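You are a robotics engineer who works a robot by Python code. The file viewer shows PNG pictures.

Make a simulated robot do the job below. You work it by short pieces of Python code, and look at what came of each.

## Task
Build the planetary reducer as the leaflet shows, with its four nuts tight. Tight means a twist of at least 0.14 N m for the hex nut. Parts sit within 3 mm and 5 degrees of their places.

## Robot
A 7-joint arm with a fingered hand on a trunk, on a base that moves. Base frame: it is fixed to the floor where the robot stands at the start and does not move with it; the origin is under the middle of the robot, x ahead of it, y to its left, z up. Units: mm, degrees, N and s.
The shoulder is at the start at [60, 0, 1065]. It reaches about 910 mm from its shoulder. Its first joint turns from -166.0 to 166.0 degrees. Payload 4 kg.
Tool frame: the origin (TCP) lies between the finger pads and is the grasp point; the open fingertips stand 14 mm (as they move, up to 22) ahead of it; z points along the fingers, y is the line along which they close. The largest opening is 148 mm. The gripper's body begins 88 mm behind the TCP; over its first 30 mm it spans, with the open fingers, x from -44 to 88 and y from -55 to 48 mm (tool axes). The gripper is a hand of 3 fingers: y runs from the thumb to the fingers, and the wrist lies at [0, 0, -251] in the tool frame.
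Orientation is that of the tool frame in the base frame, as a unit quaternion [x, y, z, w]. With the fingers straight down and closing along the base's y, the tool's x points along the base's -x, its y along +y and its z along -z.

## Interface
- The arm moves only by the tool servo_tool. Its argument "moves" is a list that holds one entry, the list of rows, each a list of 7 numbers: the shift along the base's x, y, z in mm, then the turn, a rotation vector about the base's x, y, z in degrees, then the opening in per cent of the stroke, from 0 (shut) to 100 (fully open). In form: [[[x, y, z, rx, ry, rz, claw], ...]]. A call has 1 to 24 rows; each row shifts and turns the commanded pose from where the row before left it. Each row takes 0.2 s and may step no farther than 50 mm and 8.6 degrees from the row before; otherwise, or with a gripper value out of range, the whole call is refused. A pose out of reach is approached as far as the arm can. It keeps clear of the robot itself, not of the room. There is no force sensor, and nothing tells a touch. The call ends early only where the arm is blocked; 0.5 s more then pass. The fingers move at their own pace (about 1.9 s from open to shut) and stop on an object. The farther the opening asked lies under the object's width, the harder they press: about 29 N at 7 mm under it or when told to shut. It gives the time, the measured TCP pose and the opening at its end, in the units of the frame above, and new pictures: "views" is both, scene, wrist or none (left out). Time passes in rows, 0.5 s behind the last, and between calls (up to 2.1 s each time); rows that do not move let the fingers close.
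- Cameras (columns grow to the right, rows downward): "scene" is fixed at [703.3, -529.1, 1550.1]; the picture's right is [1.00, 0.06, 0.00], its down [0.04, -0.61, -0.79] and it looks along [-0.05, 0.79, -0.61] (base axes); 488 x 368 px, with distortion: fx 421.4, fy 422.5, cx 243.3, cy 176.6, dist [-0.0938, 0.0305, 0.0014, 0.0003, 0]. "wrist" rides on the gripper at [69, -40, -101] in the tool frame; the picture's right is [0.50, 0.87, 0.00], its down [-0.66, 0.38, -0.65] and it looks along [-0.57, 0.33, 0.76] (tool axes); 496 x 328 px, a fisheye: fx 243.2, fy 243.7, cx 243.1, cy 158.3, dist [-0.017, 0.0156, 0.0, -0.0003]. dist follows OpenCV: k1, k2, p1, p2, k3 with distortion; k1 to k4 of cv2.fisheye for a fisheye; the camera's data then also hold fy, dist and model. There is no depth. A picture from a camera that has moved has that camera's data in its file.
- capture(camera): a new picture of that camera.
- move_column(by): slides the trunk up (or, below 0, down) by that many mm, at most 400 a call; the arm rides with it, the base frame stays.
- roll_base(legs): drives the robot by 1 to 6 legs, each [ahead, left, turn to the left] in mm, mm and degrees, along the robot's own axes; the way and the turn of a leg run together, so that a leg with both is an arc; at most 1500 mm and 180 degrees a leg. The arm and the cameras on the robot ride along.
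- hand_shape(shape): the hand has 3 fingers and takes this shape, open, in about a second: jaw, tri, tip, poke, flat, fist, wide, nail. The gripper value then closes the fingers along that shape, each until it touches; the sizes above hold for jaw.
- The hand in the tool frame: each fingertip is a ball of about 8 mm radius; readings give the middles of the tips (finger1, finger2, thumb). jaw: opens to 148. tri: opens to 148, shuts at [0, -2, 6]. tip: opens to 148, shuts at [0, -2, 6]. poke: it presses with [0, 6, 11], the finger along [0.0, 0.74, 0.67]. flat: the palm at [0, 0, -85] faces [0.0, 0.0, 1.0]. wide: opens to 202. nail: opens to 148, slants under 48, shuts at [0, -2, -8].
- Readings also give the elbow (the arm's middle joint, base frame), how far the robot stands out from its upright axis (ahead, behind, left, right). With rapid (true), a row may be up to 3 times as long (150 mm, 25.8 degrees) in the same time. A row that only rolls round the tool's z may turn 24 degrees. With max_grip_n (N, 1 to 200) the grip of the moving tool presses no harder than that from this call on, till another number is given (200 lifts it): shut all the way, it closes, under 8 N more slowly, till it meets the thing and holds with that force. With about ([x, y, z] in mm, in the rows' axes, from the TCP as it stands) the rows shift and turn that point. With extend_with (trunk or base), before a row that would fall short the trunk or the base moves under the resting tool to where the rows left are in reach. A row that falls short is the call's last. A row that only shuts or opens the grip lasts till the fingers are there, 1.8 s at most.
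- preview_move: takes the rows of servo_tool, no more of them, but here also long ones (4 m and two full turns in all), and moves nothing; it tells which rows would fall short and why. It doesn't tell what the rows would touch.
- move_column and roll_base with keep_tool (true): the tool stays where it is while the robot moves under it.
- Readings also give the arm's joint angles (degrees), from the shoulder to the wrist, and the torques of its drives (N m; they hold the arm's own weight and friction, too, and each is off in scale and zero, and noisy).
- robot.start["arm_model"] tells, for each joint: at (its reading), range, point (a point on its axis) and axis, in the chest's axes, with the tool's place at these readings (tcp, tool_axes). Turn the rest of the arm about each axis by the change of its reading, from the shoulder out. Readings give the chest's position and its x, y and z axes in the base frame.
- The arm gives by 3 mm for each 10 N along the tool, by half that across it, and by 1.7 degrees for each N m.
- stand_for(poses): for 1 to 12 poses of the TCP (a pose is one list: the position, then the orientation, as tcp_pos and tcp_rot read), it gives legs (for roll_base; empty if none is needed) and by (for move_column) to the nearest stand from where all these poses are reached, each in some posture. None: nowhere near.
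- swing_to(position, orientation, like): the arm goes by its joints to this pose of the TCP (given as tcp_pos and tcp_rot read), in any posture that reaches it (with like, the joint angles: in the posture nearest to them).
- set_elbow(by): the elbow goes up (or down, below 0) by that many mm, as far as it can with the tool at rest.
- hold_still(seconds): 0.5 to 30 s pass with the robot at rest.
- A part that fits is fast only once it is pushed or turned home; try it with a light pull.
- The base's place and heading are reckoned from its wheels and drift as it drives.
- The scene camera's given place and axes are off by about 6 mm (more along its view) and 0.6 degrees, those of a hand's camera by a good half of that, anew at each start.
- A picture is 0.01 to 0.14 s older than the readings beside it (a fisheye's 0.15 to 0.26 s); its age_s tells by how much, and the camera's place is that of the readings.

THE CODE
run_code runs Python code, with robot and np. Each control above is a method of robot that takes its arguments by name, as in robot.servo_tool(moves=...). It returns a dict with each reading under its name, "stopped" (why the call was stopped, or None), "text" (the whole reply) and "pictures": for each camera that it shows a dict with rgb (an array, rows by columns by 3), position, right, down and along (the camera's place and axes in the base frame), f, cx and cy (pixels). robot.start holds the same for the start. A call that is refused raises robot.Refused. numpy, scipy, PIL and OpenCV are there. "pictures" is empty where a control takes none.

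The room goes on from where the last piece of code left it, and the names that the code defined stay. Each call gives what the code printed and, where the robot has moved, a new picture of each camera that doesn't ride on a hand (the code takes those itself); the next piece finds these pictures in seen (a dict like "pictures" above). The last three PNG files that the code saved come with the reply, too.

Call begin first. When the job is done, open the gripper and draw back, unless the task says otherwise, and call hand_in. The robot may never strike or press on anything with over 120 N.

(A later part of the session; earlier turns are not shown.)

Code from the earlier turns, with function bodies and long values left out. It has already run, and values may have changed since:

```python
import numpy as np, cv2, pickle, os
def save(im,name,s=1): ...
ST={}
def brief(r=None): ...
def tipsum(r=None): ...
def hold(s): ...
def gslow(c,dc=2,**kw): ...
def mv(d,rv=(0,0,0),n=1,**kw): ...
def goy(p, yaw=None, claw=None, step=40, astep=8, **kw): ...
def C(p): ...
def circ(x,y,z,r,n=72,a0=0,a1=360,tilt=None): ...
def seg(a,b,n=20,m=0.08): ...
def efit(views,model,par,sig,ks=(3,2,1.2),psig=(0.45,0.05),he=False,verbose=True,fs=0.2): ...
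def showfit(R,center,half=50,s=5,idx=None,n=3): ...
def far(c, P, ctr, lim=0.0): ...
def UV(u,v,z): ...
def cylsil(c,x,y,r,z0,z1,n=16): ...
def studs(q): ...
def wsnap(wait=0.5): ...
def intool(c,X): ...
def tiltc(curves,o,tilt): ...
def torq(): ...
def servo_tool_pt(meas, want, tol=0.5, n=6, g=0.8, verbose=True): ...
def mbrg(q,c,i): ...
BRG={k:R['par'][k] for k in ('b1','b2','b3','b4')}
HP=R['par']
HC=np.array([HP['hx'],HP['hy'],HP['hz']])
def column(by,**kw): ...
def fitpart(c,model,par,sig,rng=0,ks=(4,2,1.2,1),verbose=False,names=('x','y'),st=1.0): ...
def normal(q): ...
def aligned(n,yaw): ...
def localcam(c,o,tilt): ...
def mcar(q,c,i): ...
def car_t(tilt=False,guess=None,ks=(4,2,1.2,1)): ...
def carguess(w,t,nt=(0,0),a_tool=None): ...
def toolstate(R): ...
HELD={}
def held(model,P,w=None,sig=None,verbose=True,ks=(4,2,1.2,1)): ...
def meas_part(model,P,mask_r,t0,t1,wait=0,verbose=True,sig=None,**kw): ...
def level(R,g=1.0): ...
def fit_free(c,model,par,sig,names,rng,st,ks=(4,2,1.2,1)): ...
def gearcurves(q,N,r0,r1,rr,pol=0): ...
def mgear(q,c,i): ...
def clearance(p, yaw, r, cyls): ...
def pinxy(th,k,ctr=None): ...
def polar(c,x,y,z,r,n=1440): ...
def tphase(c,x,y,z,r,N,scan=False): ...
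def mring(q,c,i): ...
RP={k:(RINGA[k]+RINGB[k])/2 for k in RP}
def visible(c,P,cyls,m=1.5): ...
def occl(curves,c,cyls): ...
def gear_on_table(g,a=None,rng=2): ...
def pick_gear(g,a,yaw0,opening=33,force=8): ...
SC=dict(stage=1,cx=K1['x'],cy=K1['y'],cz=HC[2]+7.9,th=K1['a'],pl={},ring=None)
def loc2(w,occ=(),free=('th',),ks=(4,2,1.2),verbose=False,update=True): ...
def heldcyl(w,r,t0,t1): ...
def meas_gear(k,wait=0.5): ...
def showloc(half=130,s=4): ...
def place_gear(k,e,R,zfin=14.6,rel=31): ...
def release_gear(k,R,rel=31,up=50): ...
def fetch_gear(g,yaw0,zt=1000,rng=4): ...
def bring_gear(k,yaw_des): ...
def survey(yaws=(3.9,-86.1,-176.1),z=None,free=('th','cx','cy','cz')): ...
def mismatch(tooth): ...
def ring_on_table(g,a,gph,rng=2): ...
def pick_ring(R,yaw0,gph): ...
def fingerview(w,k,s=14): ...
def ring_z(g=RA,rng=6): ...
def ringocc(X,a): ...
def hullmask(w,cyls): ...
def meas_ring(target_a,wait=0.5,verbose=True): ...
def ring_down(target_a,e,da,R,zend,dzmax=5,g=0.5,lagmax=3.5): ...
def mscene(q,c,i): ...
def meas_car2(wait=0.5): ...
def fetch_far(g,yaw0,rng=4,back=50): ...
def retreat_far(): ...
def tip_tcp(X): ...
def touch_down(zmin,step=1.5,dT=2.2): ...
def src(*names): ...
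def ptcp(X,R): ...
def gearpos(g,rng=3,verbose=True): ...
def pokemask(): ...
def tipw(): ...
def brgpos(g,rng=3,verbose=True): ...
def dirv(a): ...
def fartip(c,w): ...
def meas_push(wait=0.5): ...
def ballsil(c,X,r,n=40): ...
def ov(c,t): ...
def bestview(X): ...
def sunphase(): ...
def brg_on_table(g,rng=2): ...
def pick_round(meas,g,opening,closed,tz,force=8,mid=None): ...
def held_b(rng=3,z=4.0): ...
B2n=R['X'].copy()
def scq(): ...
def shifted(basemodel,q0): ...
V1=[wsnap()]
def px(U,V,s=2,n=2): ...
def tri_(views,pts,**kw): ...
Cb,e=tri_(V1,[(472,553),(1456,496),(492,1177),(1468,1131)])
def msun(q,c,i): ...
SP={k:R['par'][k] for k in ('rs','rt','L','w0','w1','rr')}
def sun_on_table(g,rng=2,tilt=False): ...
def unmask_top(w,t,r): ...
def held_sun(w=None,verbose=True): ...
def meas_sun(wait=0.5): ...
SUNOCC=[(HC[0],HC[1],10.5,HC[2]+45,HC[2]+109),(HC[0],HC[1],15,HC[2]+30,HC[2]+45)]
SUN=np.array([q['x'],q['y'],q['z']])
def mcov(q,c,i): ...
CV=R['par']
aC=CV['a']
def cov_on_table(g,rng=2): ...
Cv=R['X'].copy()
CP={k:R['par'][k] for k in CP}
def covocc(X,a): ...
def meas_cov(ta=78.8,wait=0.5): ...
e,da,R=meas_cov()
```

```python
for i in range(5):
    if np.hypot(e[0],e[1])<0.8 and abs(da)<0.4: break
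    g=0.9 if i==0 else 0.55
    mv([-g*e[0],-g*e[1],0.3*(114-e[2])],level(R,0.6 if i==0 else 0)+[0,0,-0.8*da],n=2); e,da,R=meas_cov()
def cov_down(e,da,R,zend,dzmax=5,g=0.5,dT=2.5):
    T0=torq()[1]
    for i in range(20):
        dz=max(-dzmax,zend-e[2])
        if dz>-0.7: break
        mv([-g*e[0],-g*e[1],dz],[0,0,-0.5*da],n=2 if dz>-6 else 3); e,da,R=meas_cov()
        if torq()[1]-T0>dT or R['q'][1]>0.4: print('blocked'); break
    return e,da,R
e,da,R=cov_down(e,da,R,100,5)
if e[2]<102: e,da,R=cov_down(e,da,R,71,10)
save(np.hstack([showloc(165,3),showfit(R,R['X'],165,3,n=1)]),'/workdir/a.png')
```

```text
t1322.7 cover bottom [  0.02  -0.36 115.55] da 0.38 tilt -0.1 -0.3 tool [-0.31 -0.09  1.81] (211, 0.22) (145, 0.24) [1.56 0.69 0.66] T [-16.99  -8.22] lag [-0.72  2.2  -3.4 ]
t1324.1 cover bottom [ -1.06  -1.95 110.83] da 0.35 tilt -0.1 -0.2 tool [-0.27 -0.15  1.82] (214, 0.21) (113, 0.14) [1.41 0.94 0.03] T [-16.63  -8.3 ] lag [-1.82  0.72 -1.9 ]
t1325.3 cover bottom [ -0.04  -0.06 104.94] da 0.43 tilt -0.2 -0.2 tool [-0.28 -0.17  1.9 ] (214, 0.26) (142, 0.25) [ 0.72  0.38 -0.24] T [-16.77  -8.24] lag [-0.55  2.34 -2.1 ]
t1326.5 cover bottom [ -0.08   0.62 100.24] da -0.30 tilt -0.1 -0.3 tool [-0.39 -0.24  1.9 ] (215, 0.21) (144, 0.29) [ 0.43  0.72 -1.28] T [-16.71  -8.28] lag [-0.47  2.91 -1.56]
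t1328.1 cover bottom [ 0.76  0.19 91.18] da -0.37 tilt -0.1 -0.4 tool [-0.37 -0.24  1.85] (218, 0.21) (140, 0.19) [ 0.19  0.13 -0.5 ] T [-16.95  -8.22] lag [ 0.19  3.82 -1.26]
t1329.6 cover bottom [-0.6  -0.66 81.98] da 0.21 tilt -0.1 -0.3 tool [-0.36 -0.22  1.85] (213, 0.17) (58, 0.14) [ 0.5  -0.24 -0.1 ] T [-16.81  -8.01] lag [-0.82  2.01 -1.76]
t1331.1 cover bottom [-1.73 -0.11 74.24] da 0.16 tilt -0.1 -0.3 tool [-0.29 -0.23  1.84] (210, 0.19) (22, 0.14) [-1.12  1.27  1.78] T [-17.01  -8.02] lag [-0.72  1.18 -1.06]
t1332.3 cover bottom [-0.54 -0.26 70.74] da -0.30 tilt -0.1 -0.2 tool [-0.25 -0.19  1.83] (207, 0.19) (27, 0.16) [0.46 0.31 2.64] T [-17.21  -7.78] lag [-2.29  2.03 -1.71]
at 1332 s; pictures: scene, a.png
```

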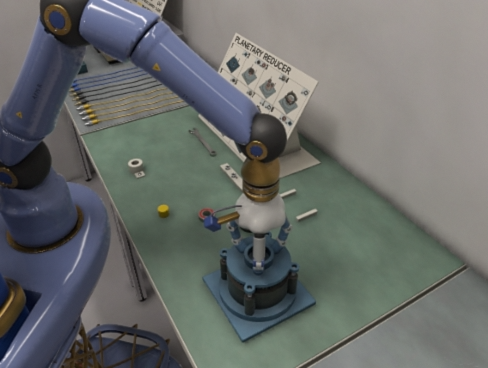

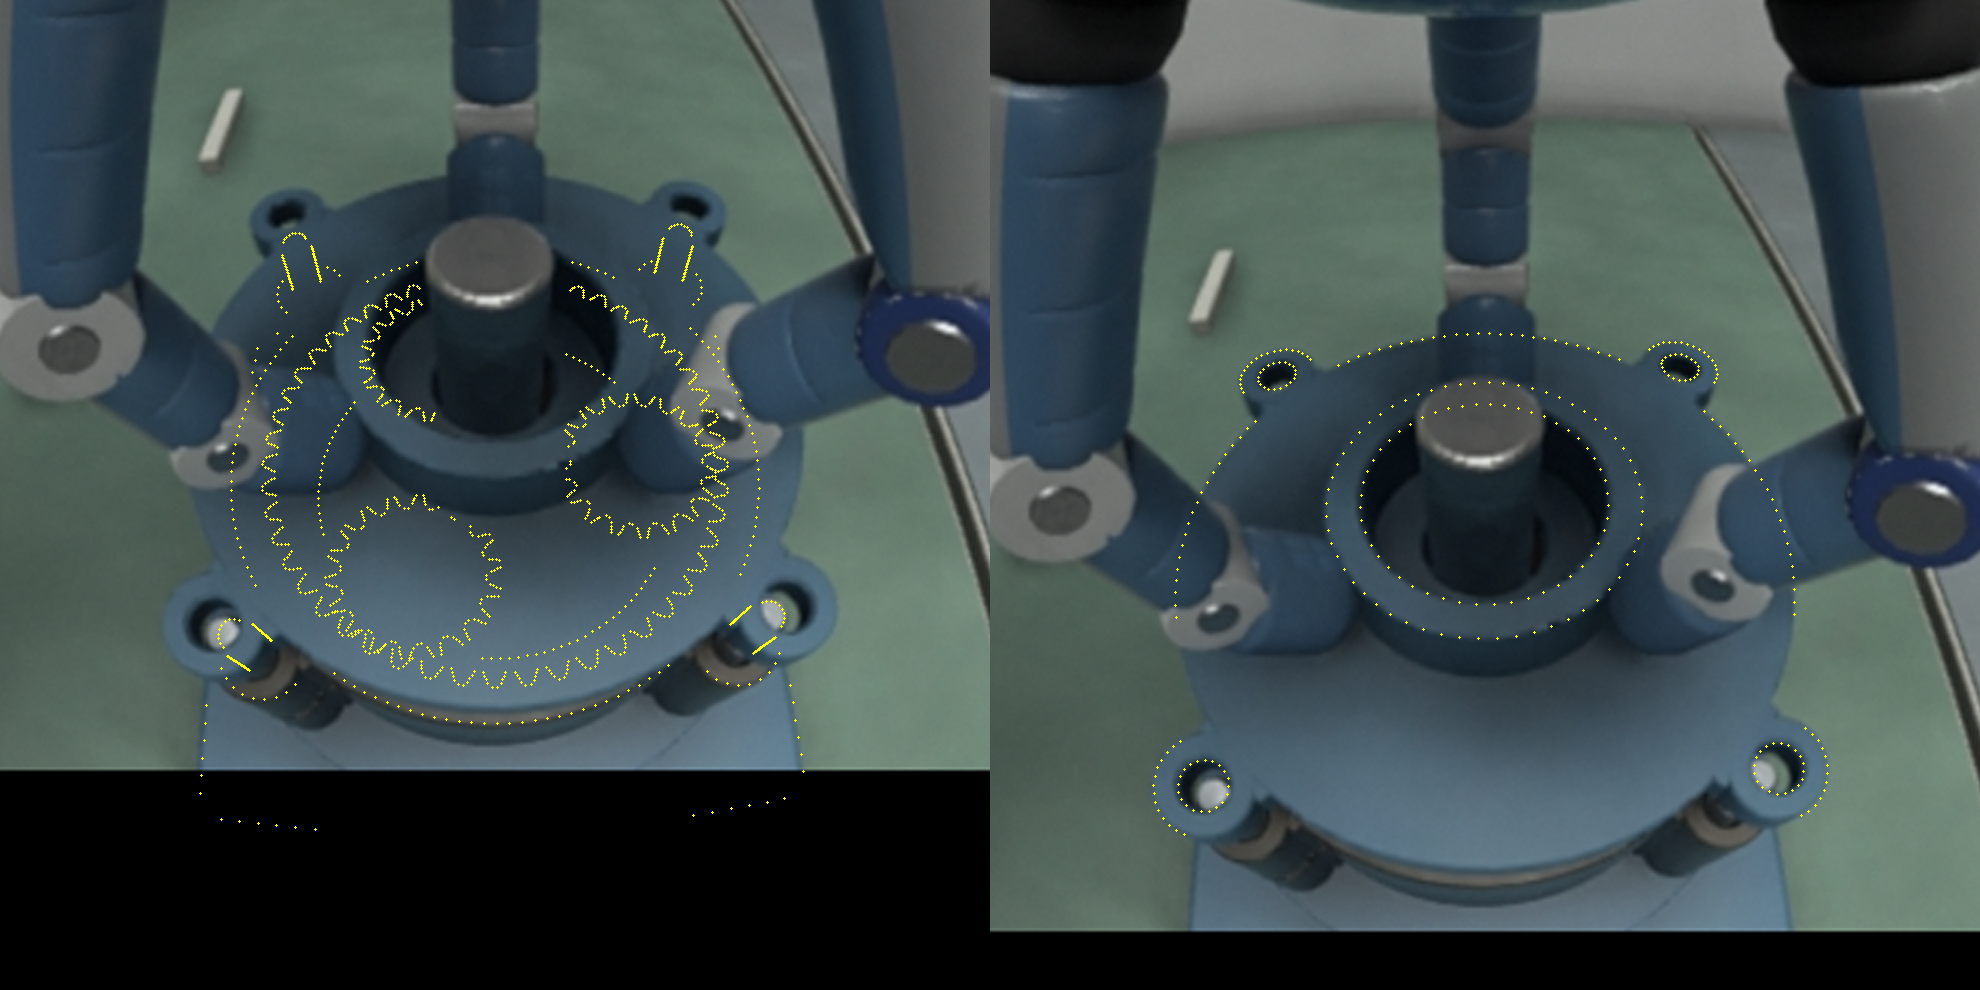

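```python
def mtop(q,c,i):
    out=[circ(SUN[0],SUN[1],SUN[2],SP['rt'],36)]
    cv=q.get('cov')   # cover pose, for what it hides
    o=np.array(c['position'])
    def vis(P):
        if cv is None: return np.ones(len(P),bool)
        ok=np.ones(len(P),bool)
        for zz in (cv[2]-15.6,cv[2]-22):
            S_=P+(o-P)*((zz-P[:,2])/(o[2]-P[:,2]))[:,None]; below=P[:,2]<zz
            hid=np.hypot(S_[:,0]-cv[0],S_[:,1]-cv[1])<62.2
            for k in range(4):
                L=cv[:2]+68*dirv(cv[3]+90*k)[:2]; d=np.linalg.norm(S_[:,:2]-L,axis=1); hid|=(d<10.5)&(d>4.0)
            ok&=~(hid&below)
        return ok
    for x,y in studs(HP):
        P,T=circ(x,y,HC[2]+HP['hs'],HP['rt'],24); near=np.hypot(x-o[0],y-o[1])<90
        out.append((P,T,0,vis(P)&(far(c,P,(x,y),0.0)|near)))
        for P,T in cylsil(c,x,y,HP['rs'],HC[2]+(50 if cv is None or cv[2]>HC[2]+73 else 57),HC[2]+HP['hs']-2,12): out.append((P,T,0,vis(P)))
    r=SC['ring']
    for j,cvv in enumerate(mring(dict(RP,x=r['x'],y=r['y'],z=r['z'],a=r['a'],g=r['g'],teeth=0),c,0)):
        if j%3!=1: out.append((cvv[0],cvv[1],0,vis(cvv[0])&~far(c,cvv[0],HC[:2],-0.3)))
    return out
def loc3(w,cov=None,ks=(4,2,1.2),psig=(1.2,0.1)):
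    w=unmask_top(w,intool(C(w),SUN),9.4); c=C(w)
    R=efit([c],mtop,dict(cov=cov),{},ks=ks,psig=psig,verbose=False); c=R['cams'][0]
    c['nfit']=(len(R['res'][0]),round(float(np.median(abs(R['res'][0]))),2)); c['dp']=R['dp'][0]; ST['locR']=R; return c
def meas_cov(ta=78.8,wait=0.5):
    w=wsnap(wait); g=carguess(w,*HELD['s']); X=np.array([g['x'],g['y'],g['z'],g['a']])
    c=loc3(w,X); c['mask']=hullmask(w,[(SUN[0],SUN[1],9.4,X[2]-10,SUN[2])])['mask']
    R=held(mcov,dict(CP,floor=0),w=c,verbose=False,ks=(2,1.2,1)); q=R['par']; e=R['X']-normal(q)*22-HC; da=(q['a']-ta+45)%90-45
    print('t%.1f cover bottom'%ST['r']['clock'],e,'da %.2f tilt %.1f %.1f'%(da,q['tx'],q['ty']),'tool',R['t'],R['q'],c['nfit'],c['dp'][:3],'T',torq()[[1,3]],'lag',ST['p']-ST['cp'])
    return e,da,R
mv([0,0,1.5]); e,da,R=meas_cov()
save(showloc(165,5),'/workdir/a.png')
```

```text
t1333.2 cover bottom [ 0.85 -1.03 69.81] da -0.42 tilt -0.1 -0.3 tool [-0.24 -0.19  1.81] (202, 0.18) (64, 0.22) [1.12 0.24 1.07] T [-17.29  -7.92] lag [-1.09  0.73 -2.41]
at 1333 s; pictures: scene, a.png
```

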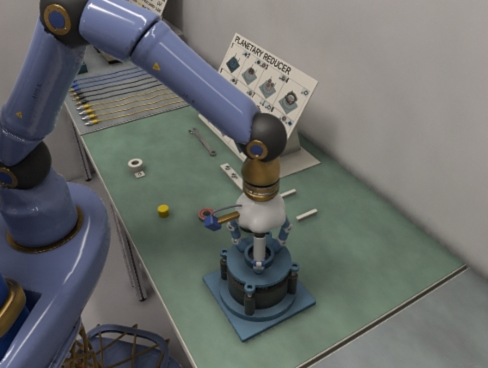

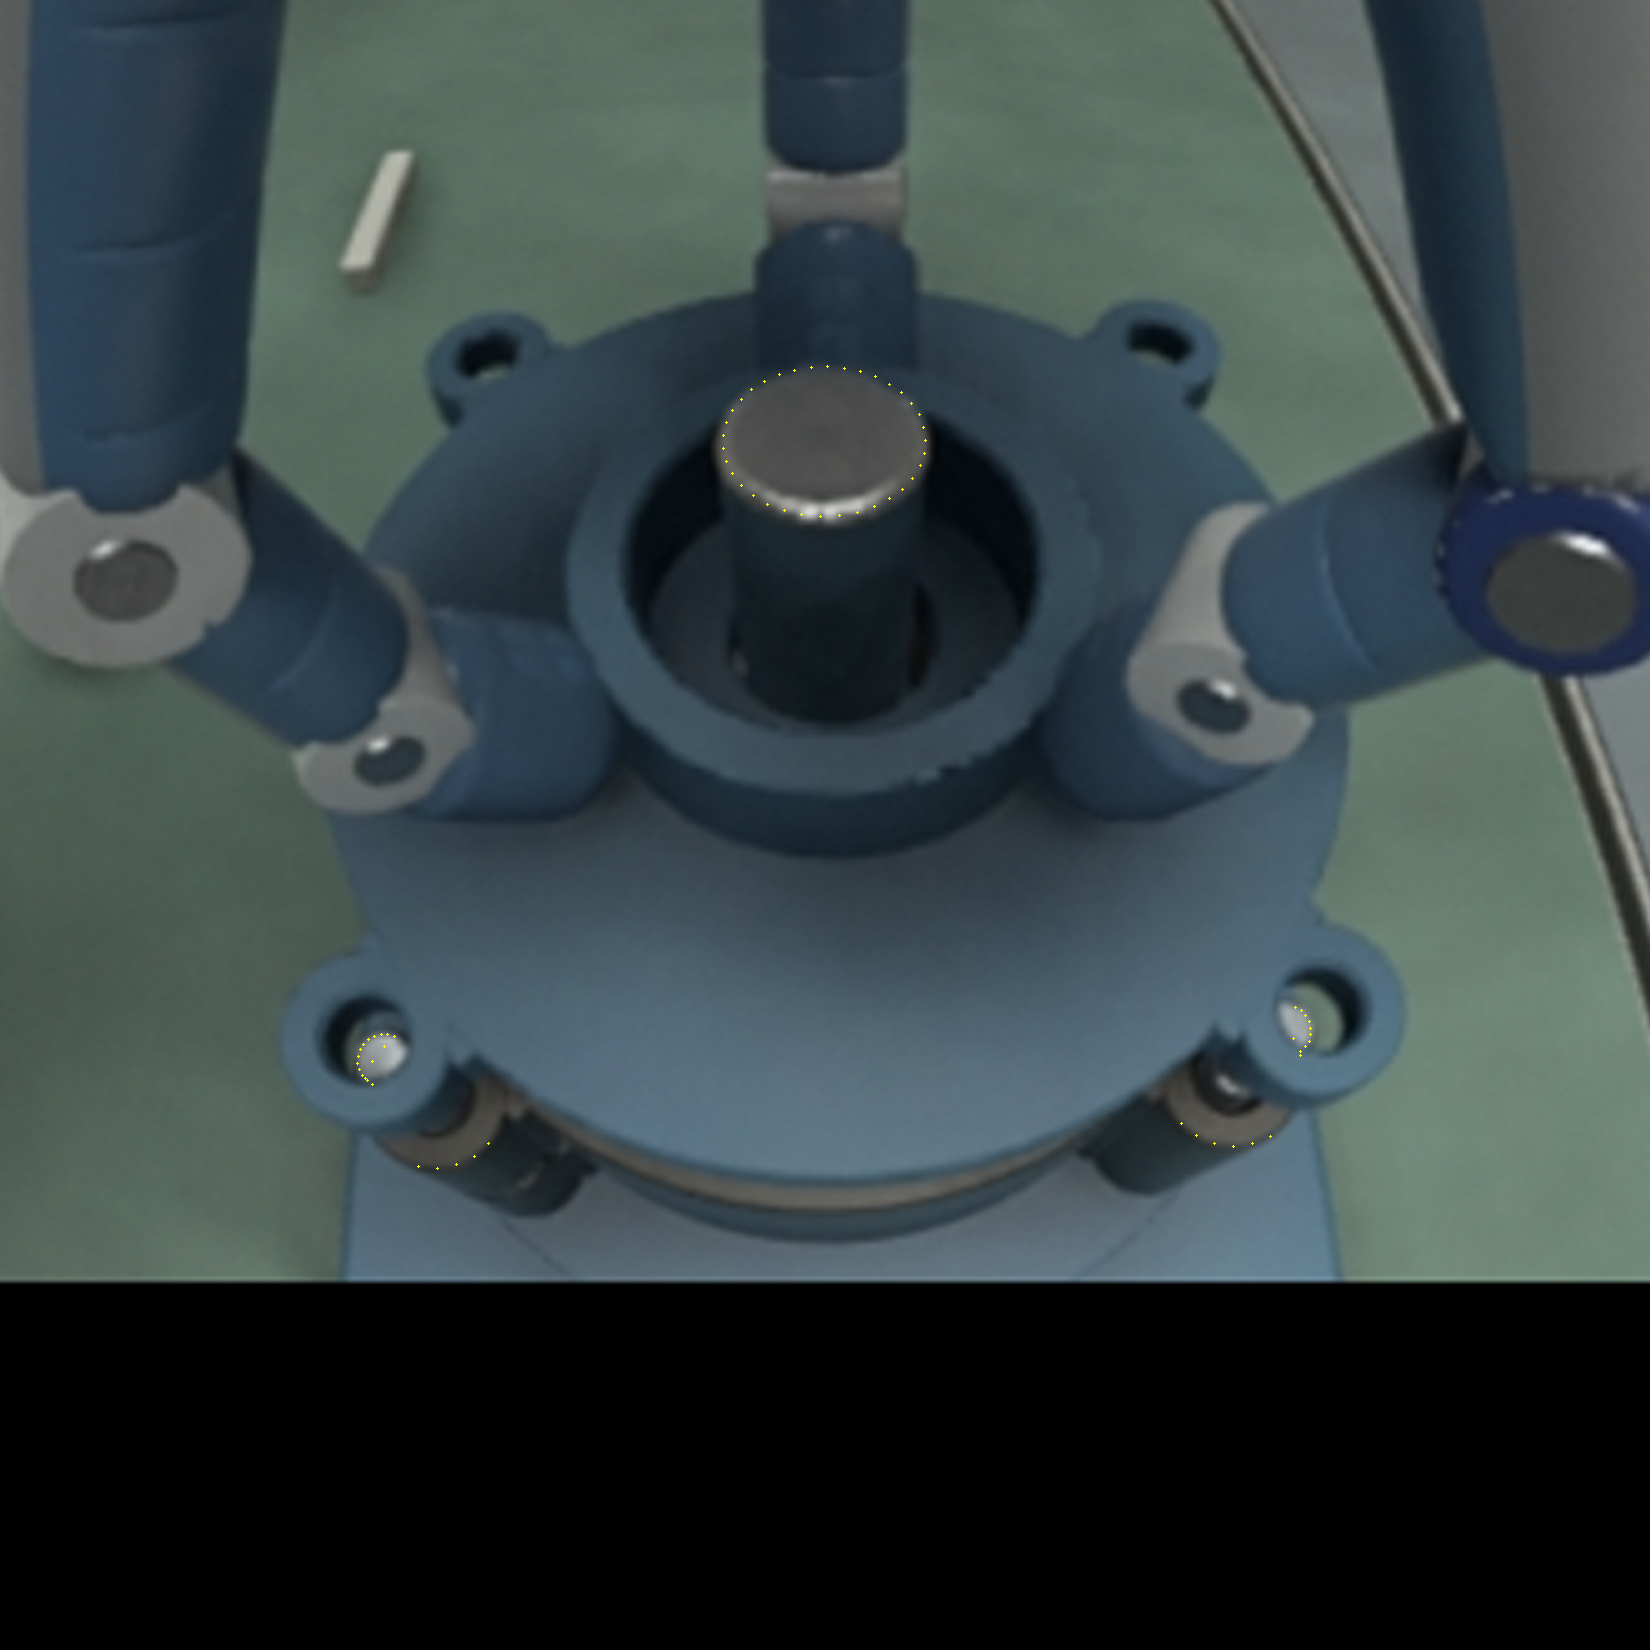

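```python
for i in range(7):
    if np.hypot(e[0],e[1])<0.55 and abs(da)<0.3: break
    mv([-0.55*e[0],-0.55*e[1],0.3*(69.8-e[2])],[0,0,-0.6*da]); e,da,R=meas_cov()
e,da,R=cov_down(e,da,R,61,3,g=0.4,dT=2.0)
save(showloc(165,5),'/workdir/a.png')
```

```text
t1334.2 cover bottom [ 0.33 -1.35 70.1 ] da 0.06 tilt 0.0 -0.2 tool [-0.26 -0.22  1.85] (202, 0.17) (64, 0.2) [ 0.65 -0.    0.76] T [-17.18  -7.99] lag [-1.22 -0.04 -2.21]
t1335.1 cover bottom [ 0.41 -0.42 70.16] da 0.64 tilt -0.1 -0.6 tool [ 0.04 -0.22  2.05] (206, 0.21) (66, 0.22) [0.9  0.11 1.09] T [-17.17  -7.85] lag [-0.34  0.22 -2.12]
t1336.1 cover bottom [-0.18 -0.65 69.28] da 0.10 tilt -0.1 -0.5 tool [ 0.07 -0.24  2.04] (206, 0.2) (67, 0.24) [0.91 0.07 0.41] T [-17.04  -7.87] lag [-0.51  0.08 -1.91]
t1337.2 cover bottom [ 0.28 -0.45 69.93] da 0.11 tilt -0.1 -0.5 tool [ 0.12 -0.25  1.97] (202, 0.19) (66, 0.22) [ 0.93 -0.12  0.64] T [-17.2   -7.94] lag [-0.11  0.13 -1.77]
t1338.4 cover bottom [ 0.43  0.6  66.07] da 0.19 tilt -0.2 -0.5 tool [ 0.11 -0.24  2.  ] (205, 0.17) (94, 0.39) [1.53 0.49 0.5 ] T [-17.21  -7.87] lag [-0.6   0.75 -2.67]
t1339.6 cover bottom [ 0.56  0.34 62.82] da -0.06 tilt -0.2 -0.3 tool [ 0.01 -0.26  2.11] (204, 0.23) (122, 0.23) [ 0.07  0.15 -0.34] T [-17.32  -7.75] lag [ 1.57  0.39 -1.27]
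t1340.7 cover bottom [ 0.1   0.14 61.49] da -0.04 tilt 0.0 -0.4 tool [-0.2  -0.39  2.1 ] (200, 0.18) (97, 0.18) [ 1.23  0.01 -0.32] T [-17.17  -7.83] lag [-0.6   0.63 -1.45]
at 1341 s; pictures: scene, a.png
```

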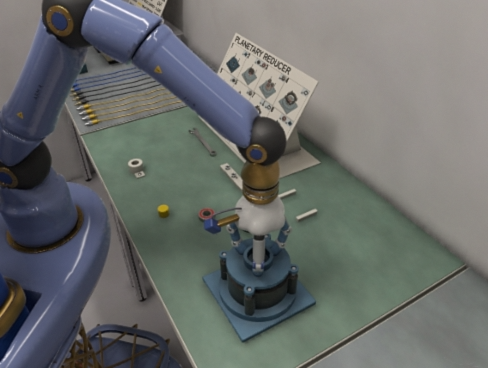

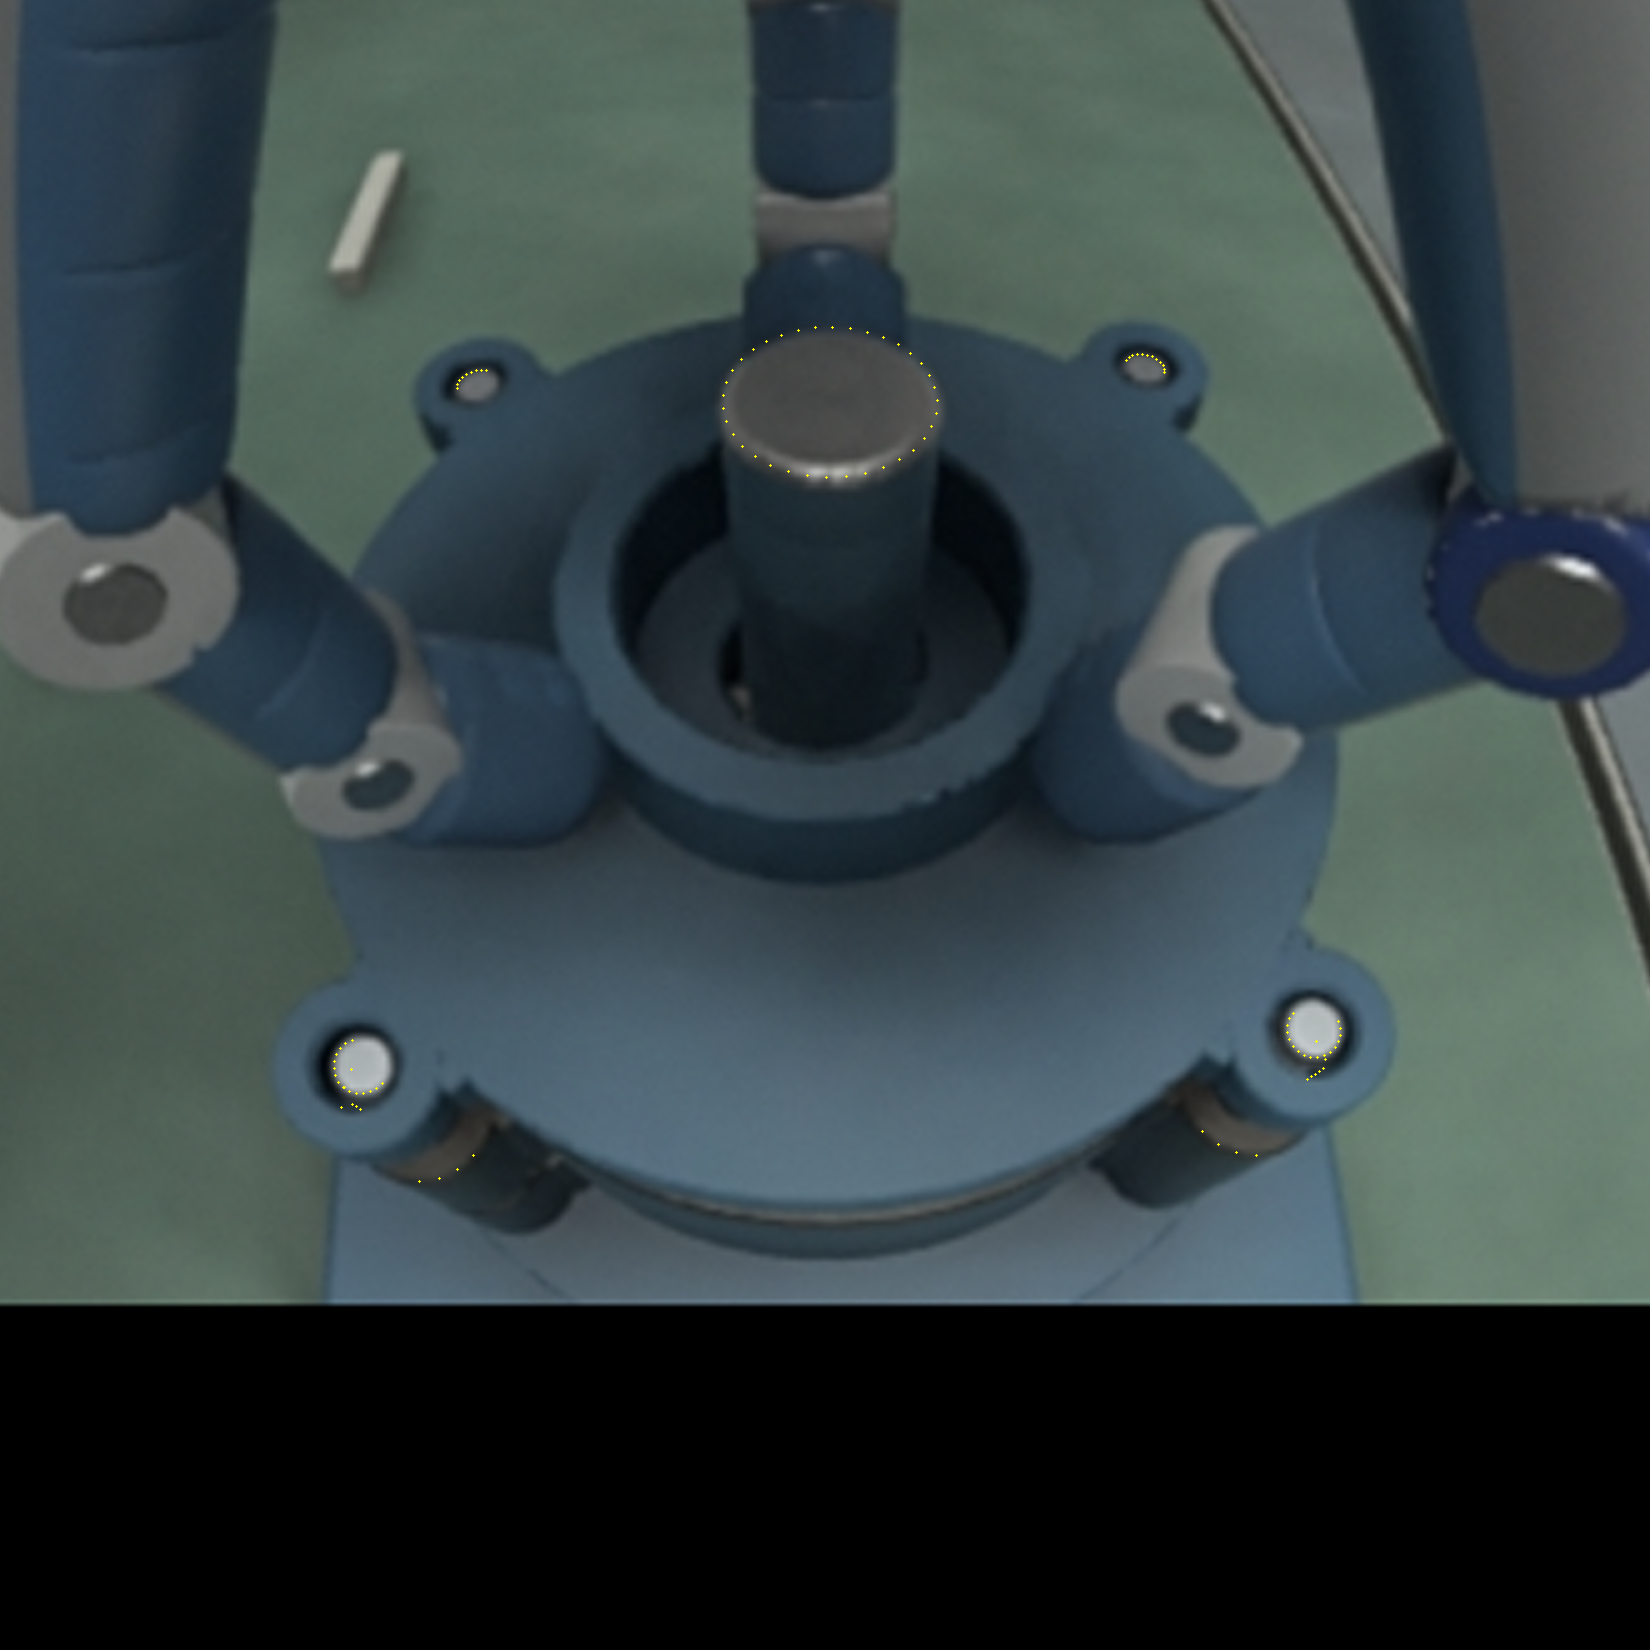

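```python
T0=torq()[1]
for i in range(8):
    if e[2]<48.8 or torq()[1]-T0>2.5: break
    mv([-0.4*e[0],-0.4*(e[1]+0.25),max(-4,47.6-e[2])],[0,0,-0.4*da],n=2); e,da,R=meas_cov()
mv([0,0,-1.0]); e,da,R=meas_cov()
if e[2]<49.3:
    ST['claw']=32; gslow(46,1.5); mv([0,0,60],n=6)
    goy([HC[0],HC[1],1015],claw=90,step=10); vs=[]
    for y in (3.9,-86.1,-176.1):
        goy(None,y); vs.append(wsnap())
    COV=np.array([HC[0],HC[1],HC[2]+70.2,78.8])
    cs=[loc3(v,COV) for v in vs]; print([(c['nfit'],c['dp']) for c in cs])
    for c,v in zip(cs,vs): c['mask']=hullmask(v,[(SUN[0],SUN[1],9.4,COV[2]-10,SUN[2])])['mask']
    R=efit(cs,mcov,dict(CP,x=COV[0],y=COV[1],z=COV[2],a=78.8,tx=0,ty=0,floor=0),dict(x=2,y=2,z=2,a=1,tx=1,ty=1),psig=None,ks=(2,1.2,1)); q=R['par']; COV=np.array([q['x'],q['y'],q['z'],q['a']]); print(COV[:3]-HC)
    save(showfit(R,HC+[0,0,65],100,3.3,n=3),'/workdir/a.png')
```

```text
t1341.8 cover bottom [-0.92  0.25 58.94] da 0.05 tilt -0.3 -0.4 tool [ 0.23 -0.29  1.76] (197, 0.24) (123, 0.19) [-0.72  0.44 -0.36] T [-16.89  -7.47] lag [ 1.24  0.98 -0.15]
t1343.0 cover bottom [-0.29  0.38 54.94] da -0.14 tilt -0.1 -0.3 tool [ 0.41 -0.25  1.49] (182, 0.32) (142, 0.18) [ 1.08  0.54 -0.36] T [-17.67  -7.82] lag [-0.03  0.38  0.05]
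t1344.2 cover bottom [-0.29  0.24 50.56] da -0.40 tilt -0.3 -0.3 tool [ 0.33 -0.12  1.7 ] (179, 0.28) (180, 0.15) [0.81 0.03 0.06] T [-17.46  -7.74] lag [-0.35  1.04 -1.15]
t1345.5 cover bottom [-0.34  0.03 49.51] da -0.31 tilt 0.0 -0.1 tool [ 0.11 -0.3   1.7 ] (171, 0.24) (174, 0.13) [ 0.75  0.48 -0.62] T [-15.11  -6.31] lag [-0.56  0.43  1.31]
t1346.5 cover bottom [-0.38  0.02 49.62] da -0.31 tilt -0.1 -0.1 tool [ 0.21 -0.    1.3 ] (179, 0.29) (176, 0.18) [ 0.66  0.59 -0.57] T [-12.95  -5.29] lag [-0.6   0.24  2.92]
t1347.4 cover bottom [-0.34  0.03 49.55] da -0.32 tilt -0.1 -0.1 tool [0.21 0.19 1.33] (177, 0.25) (172, 0.15) [ 0.72  0.7  -0.57] T [-12.88  -5.25] lag [-0.6   0.04  3.92]
at 1347 s; pictures: scene
```

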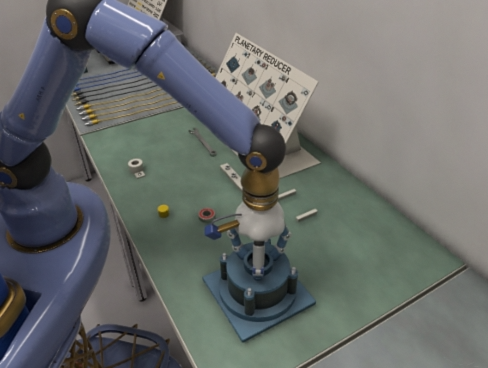

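```python
mv([0,0,2.5]); ST['claw']=32; gslow(46,1.5); mv([0,0,60],n=6)
goy([HC[0],HC[1],1015],claw=90,step=10); vs=[]
for y in (3.9,-86.1,-176.1):
    goy(None,y); vs.append(wsnap())
COV=np.array([HC[0],HC[1],HC[2]+71.2,78.5])
cs=[loc3(v,COV) for v in vs]; print([(c['nfit'],c['dp']) for c in cs])
for c,v in zip(cs,vs): c['mask']=hullmask(v,[(SUN[0],SUN[1],9.4,COV[2]-10,SUN[2])])['mask']
R=efit(cs,mcov,dict(CP,x=COV[0],y=COV[1],z=COV[2],a=78.5,tx=0,ty=0,floor=0),dict(x=2,y=2,z=2,a=1,tx=1,ty=1),psig=None,ks=(2,1.2,1)); q=R['par']; COV=np.array([q['x'],q['y'],q['z'],q['a']]); print(COV[:3]-HC)
save(showfit(R,HC+[0,0,65],100,3.3,n=3),'/workdir/a.png')
```

```text
[((169, 0.14), array([ 0.52,  0.22,  0.4 ,  0.11,  0.01, -0.13])), ((174, 0.15), array([ 0.32,  0.65,  0.09,  0.04, -0.02, -0.15])), ((160, 0.34), array([-0.3 , -0.6 ,  0.23, -0.01,  0.12, -0.05]))]
x=693.09(0.04) y=5.89(0.03) z=950.31(0.06) a=78.25(0.04) tx=-0.04(0.07) ty=-0.05(0.07)
 n/med: 260/0.33 252/0.31 256/0.40
[-0.19 -0.04 71.34]
at 1360 s; pictures: scene, a.png
```

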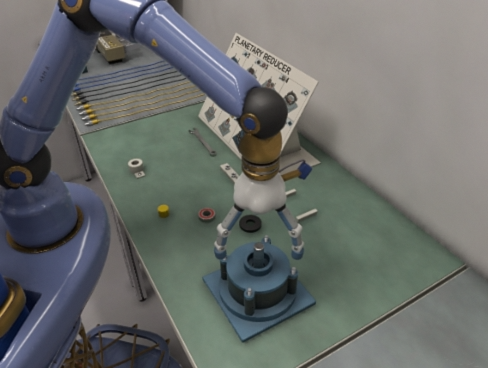

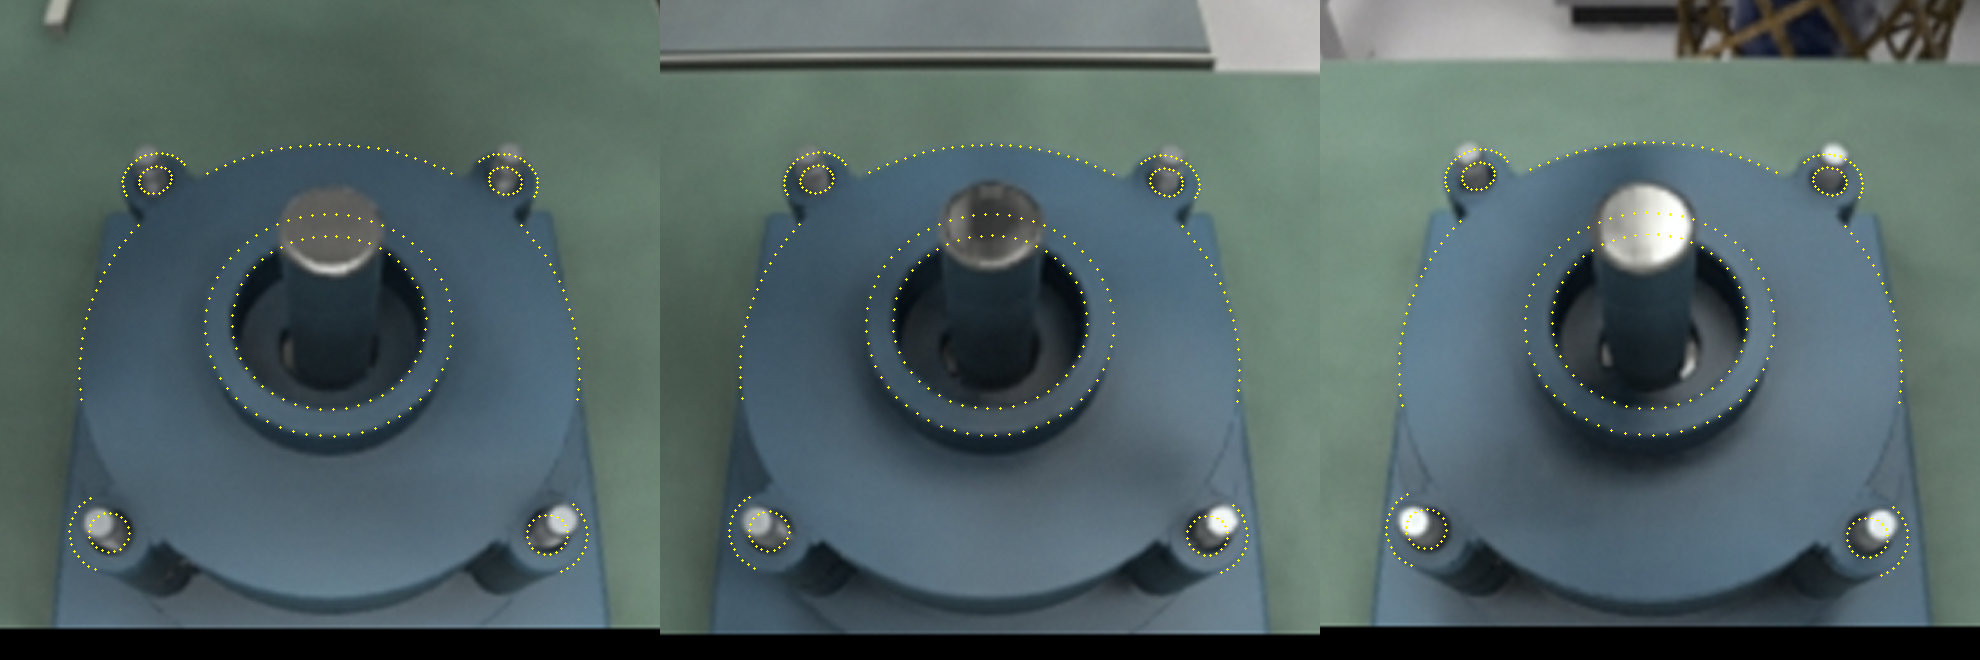

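```python
AS=dict(cx=COV[0],cy=COV[1],cz=COV[2],ca=COV[3],sx=SUN[0],sy=SUN[1],sz=SUN[2],bo=CP['bo'],bi=CP['bi'],hb=CP['hb'],Rr=CP['Rr'],rl=CP['rl'],rh=CP['rh'],srt=SP['rt'],hs=HP['hs'],rt=HP['rt'],rs=HP['rs'],Rq=HP['Rq'],dq=HP['dq'],qa=HP['ha'])
NUTS={}
def masm(q,c,i):
    X=np.array([q['cx'],q['cy'],q['cz']]); zp=X[2]-q['hb']; st=studs(HP)
    cyl=list(q.get('occ',[])); sh=[(q['sx'],q['sy'],9.4,zp,q['sz']-0.5)]; boss=[(X[0],X[1],q['bo'],zp+0.3,X[2]-0.3)]
    sc_=[(x,y,3.6,zp+0.5,HC[2]+q['hs']) for x,y in st]+[(st[k][0],st[k][1],7.5,zp+0.3,NUTS[k]) for k in NUTS]
    body=[(X[0],X[1],61,HC[2],zp-0.3)]+[(x,y,9,HC[2],zp-0.3) for x,y in st]
    out=[]
    def add(cv,cy,keep=True): out.append((cv[0],cv[1],0,visible(c,cv[0],cy+cyl)&keep))
    if q.get('top',1): add(circ(q['sx'],q['sy'],q['sz'],q['srt'],36),[])
    if q.get('boss',1):
        P,T=circ(X[0],X[1],X[2],q['bo'],60); add((P,T),sh,~far(c,P,X[:2],-0.1)); add(circ(X[0],X[1],X[2],q['bi'],50),sh)
    P,T=circ(X[0],X[1],zp,q['Rr'],160); an=np.degrees(np.arctan2(P[:,1]-X[1],P[:,0]-X[0])); add((P,T),sh+boss+sc_,(abs((an-q['ca']+45)%90-45)>11))
    for k in range(4):
        b=q['ca']+90*k; x,y=X[:2]+68.04*dirv(b)[:2]
        add(circ(x,y,zp,q['rl'],22,b-100,b+100),sh+boss+sc_)
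        x,y=st[k]
        if k not in q.get('skip',()):
            P,T=circ(x,y,HC[2]+q['hs'],q['rt'],20); add((P,T),sh+boss,far(c,P,(x,y),0.0))
            if k not in NUTS:
                for cv in cylsil(c,x,y,q['rs'],zp+2,HC[2]+q['hs']-2.5,8): add(cv,sh+boss)
    cs=[HC+q['Rq']*dirv(q['qa']+90*k)-[0,0,q['dq']] for k in range(5)]
    for k in range(4):
        P,T=seg(cs[k],cs[k+1],36,0.04); m=(cs[k]+cs[k+1])/2-HC; m[2]=0; m/=np.linalg.norm(m)
        add((P,T),body+sh+[(HC[0],HC[1],77,HC[2]-q['dq']+0.5,HC[2])],(np.array(c['position'])-P[0])@m<-3)
    return out
vs3=[unmask_top(v,intool(C(v),SUN),9.4) for v in vs]
R=efit(vs3,masm,AS,dict(cx=1,cy=1,cz=1,ca=0.5,sx=1,sy=1,sz=1,bo=.5,bi=.5,hb=.7,Rr=.5,rl=.5,srt=.5,rt=.4,rs=.3,Rq=1,dq=1,qa=0.5),ks=(3,2,1.2,1),psig=(1.0,0.1)); AS={k:R['par'][k] for k in AS}; print(R['dp'])
SUN=np.array([AS['sx'],AS['sy'],AS['sz']]); COV=np.array([AS['cx'],AS['cy'],AS['cz'],AS['ca']]); print('sun',SUN-HC,'cov',COV[:3]-HC,'plate',AS['cz']-AS['hb']-HC[2])
save(showfit(R,HC+[0,0,55],110,3,n=3),'/workdir/a.png')
def loc4(w,ks=(4,2,1.2),psig=(1.5,0.1),**kw):
    R=efit([C(w)],masm,dict(AS,**kw),{},ks=ks,psig=psig,verbose=False); c=R['cams'][0]
    c['nfit']=(len(R['res'][0]),round(float(np.median(abs(R['res'][0]))),2)); c['dp']=R['dp'][0]; ST['locR']=R; return c
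goy([HC[0],HC[1],1040],-90,step=25); goy([B2n[0],B2n[1],1020],3.9,claw=38,step=35); goy([B2n[0],B2n[1],B2n[2]+26],step=25); brief()
R=brg_on_table(B2n,4); g=R['X']; gslow(35,3); mv(ST['cR'].apply(R['t']-[0,0,10]),n=3)
servo_tool_pt(lambda:brg_on_table(g)['t'],[0,0,4.1],tol=np.array([0.9,0.9,0.5]),n=4,verbose=False)
gslow(28,2,max_grip_n=8); gslow(22,1.2); R=held_b(); mv([0,0,10],n=3); R=held_b(); hold(1); R=held_b(2,3.5)
```

```text
cx=693.14(0.04) cy=5.88(0.05) cz=950.56(0.20) ca=78.63(0.05) sx=692.94(0.08) sy=5.39(0.09) sz=989.47(0.20) bo=27.44(0.05) bi=21.74(0.04) hb=15.40(0.15) Rr=60.49(0.05) rl=9.14(0.04) srt=9.22(0.04) rt=2.99(0.06) rs=2.95(0.05) Rq=119.92(0.36) dq=17.33(0.72) qa=78.82(0.07)
 n/med: 423/0.18 416/0.20 410/0.23
[[ 0.59  0.14  0.69  0.11  0.05 -0.12]
 [ 0.17  0.57  0.13  0.08 -0.08 -0.1 ]
 [-0.68 -0.31  0.   -0.13  0.07 -0.04]]
sun [ -0.34  -0.53 110.49] cov [-0.14 -0.04 71.58] plate 56.18702365350987
t 1367.7 p [558.5, 226.2, 883.7] q [-0.032, 0.999, -0.001, 0.001] w 55.5 J [54.3, 24.5, -3.5, 126.9, 2.8, 28.6, -71.1] stop None
  brg [556.6  222.9  860.64] tool [ 2.34 -3.27 23.09] (182, 0.14) [-11.63  -3.95]
  brg [557.04 223.18 860.34] tool [-1.46  1.6  10.8 ] (172, 0.16) [-11.29  -3.71]
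  brg [556.13 221.99 861.26] tool [0.6  0.57 5.57] (170, 0.19) [-11.73  -3.65]
  brg [557.17 222.98 860.47] tool [-0.34  0.6   4.5 ] (169, 0.17) [-11.37  -3.62]
held [ 0.17 -0.84  4.4 ] n [ 0.22 -1.01] [556.75 221.45 860.42] (116, 0.17) w 43.4 r [25.9 26.6 27.6] z [3.7 4.3 5. ] [-11.46  -3.64]
held [-0.21 -0.66  4.63] n [ 0.3  -1.57] [557.14 222.56 871.74] (120, 0.2) w 43.4 r [25.9 26.6 27.6] z [3.7 4.3 5. ] [-11.33  -3.84]
held [ 0.32 -0.59  4.47] n [ 0.72 -1.04] [556.53 222.64 871.86] (119, 0.21) w 42.8 r [26.2 26.4 27.6] z [5.2 5.3 5. ] [-11.39  -3.98]
at 1378 s; pictures: scene, a.png
```

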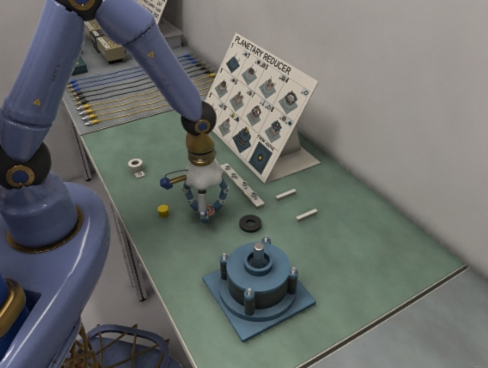

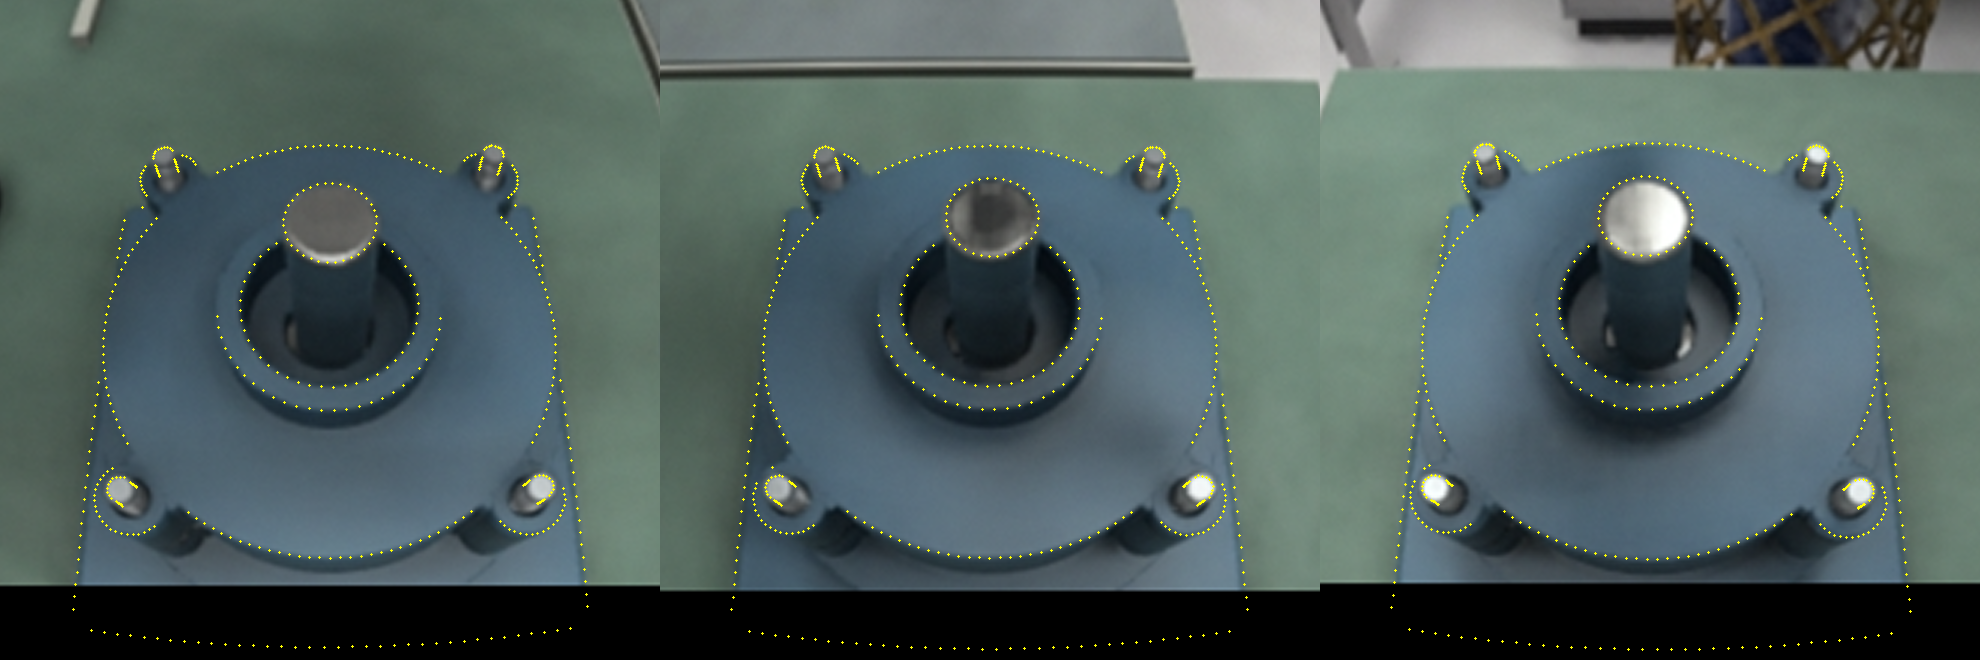

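```python
def meas_round(model,P,r,h,wait=0.5,ref=None,sig=None,extra=None,**kw):
    w=wsnap(wait); g=carguess(w,*HELD['s']); X=np.array([g['x'],g['y'],g['z']])
    wm=hullmask(w,[(X[0],X[1],r,X[2]-h,X[2])])
    if X[2]<SUN[2]-8: wm=unmask_top(wm,intool(C(w),SUN),9.4)
    c=loc4(wm,**kw); c['mask']=w['mask']
    if X[2]<SUN[2]: c['mask']=hullmask(w,[(SUN[0],SUN[1],9.2,X[2]+1,SUN[2])])['mask']
    R=held(model,P,w=c,verbose=False,sig=sig or dict(x=3,y=3,z=2,tx=4,ty=4),ks=(2,1.5,1)); q=R['par']
    ref=np.r_[SUN[:2],HC[2]] if ref is None else ref
    e=R['X']-normal(q)*h-ref
    print('t%.1f bottom'%ST['r']['clock'],e,'tilt %.1f %.1f'%(q['tx'],q['ty']),'tool',R['t'],R['q'],c['nfit'],c['dp'][:3],'T',torq()[[1,3]],'lag',ST['p']-ST['cp'])
    return e,R
goy([ST['cp'][0],ST['cp'][1],1040],step=20); goy([HC[0],HC[1],1040],3.9,step=25); goy([SUN[0],SUN[1],HC[2]+134],step=10)
e,R=meas_round(mbrg,BRG,21,12)
for i in range(6):
    if np.hypot(e[0],e[1])<0.45 and i>0: break
    g=0.8 if i==0 else 0.55
    mv([-g*e[0],-g*e[1],0.7*(113-e[2])],level(R,0.7 if i==0 else 0),n=2); e,R=meas_round(mbrg,BRG,21,12)
save(np.hstack([showloc(140,3.5),showfit(R,R['X'],70,7,n=1)]),'/workdir/a.png')
```

```text
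t1384.8 bottom [  1.9    2.26 116.95] tilt 0.9 -0.3 tool [-0.34 -0.19  4.78] (120, 0.18) (243, 0.17) [ 0.7   0.92 -0.07] T [-13.36  -6.1 ] lag [ 0.86  1.81 -0.07]
t1386.2 bottom [ -0.38   0.8  113.4 ] tilt 0.6 -0.6 tool [-0.3  -0.24  4.92] (120, 0.16) (235, 0.18) [1.58 0.87 0.31] T [-13.23  -6.23] lag [-1.02  1.72 -0.8 ]
t1387.3 bottom [ -0.13  -0.73 112.61] tilt 0.7 -0.7 tool [-0.32 -0.24  4.95] (119, 0.15) (234, 0.17) [ 0.3   0.69 -0.49] T [-13.43  -6.16] lag [ 0.47  1.16 -0.62]
t1388.5 bottom [ -1.23  -0.26 112.35] tilt 0.2 -0.6 tool [-0.09  0.    4.99] (120, 0.15) (235, 0.18) [ 1.01 -0.07 -0.41] T [-13.17  -6.08] lag [-1.    1.65 -1.2 ]
t1389.9 bottom [ -0.17   0.58 112.63] tilt -0.1 -0.7 tool [-0.13  0.03  4.88] (121, 0.14) (233, 0.18) [0.87 1.12 0.18] T [-13.34  -6.19] lag [-0.68  0.91 -2.55]
t1390.9 bottom [  1.01  -0.41 113.17] tilt 0.0 -0.8 tool [-0.12  0.02  4.84] (121, 0.16) (237, 0.17) [ 0.61 -0.3  -0.52] T [-13.5   -6.18] lag [ 0.93  1.93 -1.61]
t1391.9 bottom [  0.12  -0.39 113.66] tilt -0.1 -0.7 tool [-0.14  0.03  4.88] (120, 0.15) (241, 0.16) [0.59 0.01 0.1 ] T [-13.1  -6.1] lag [ 0.48  1.4  -1.8 ]
at 1392 s; pictures: scene, a.png
```

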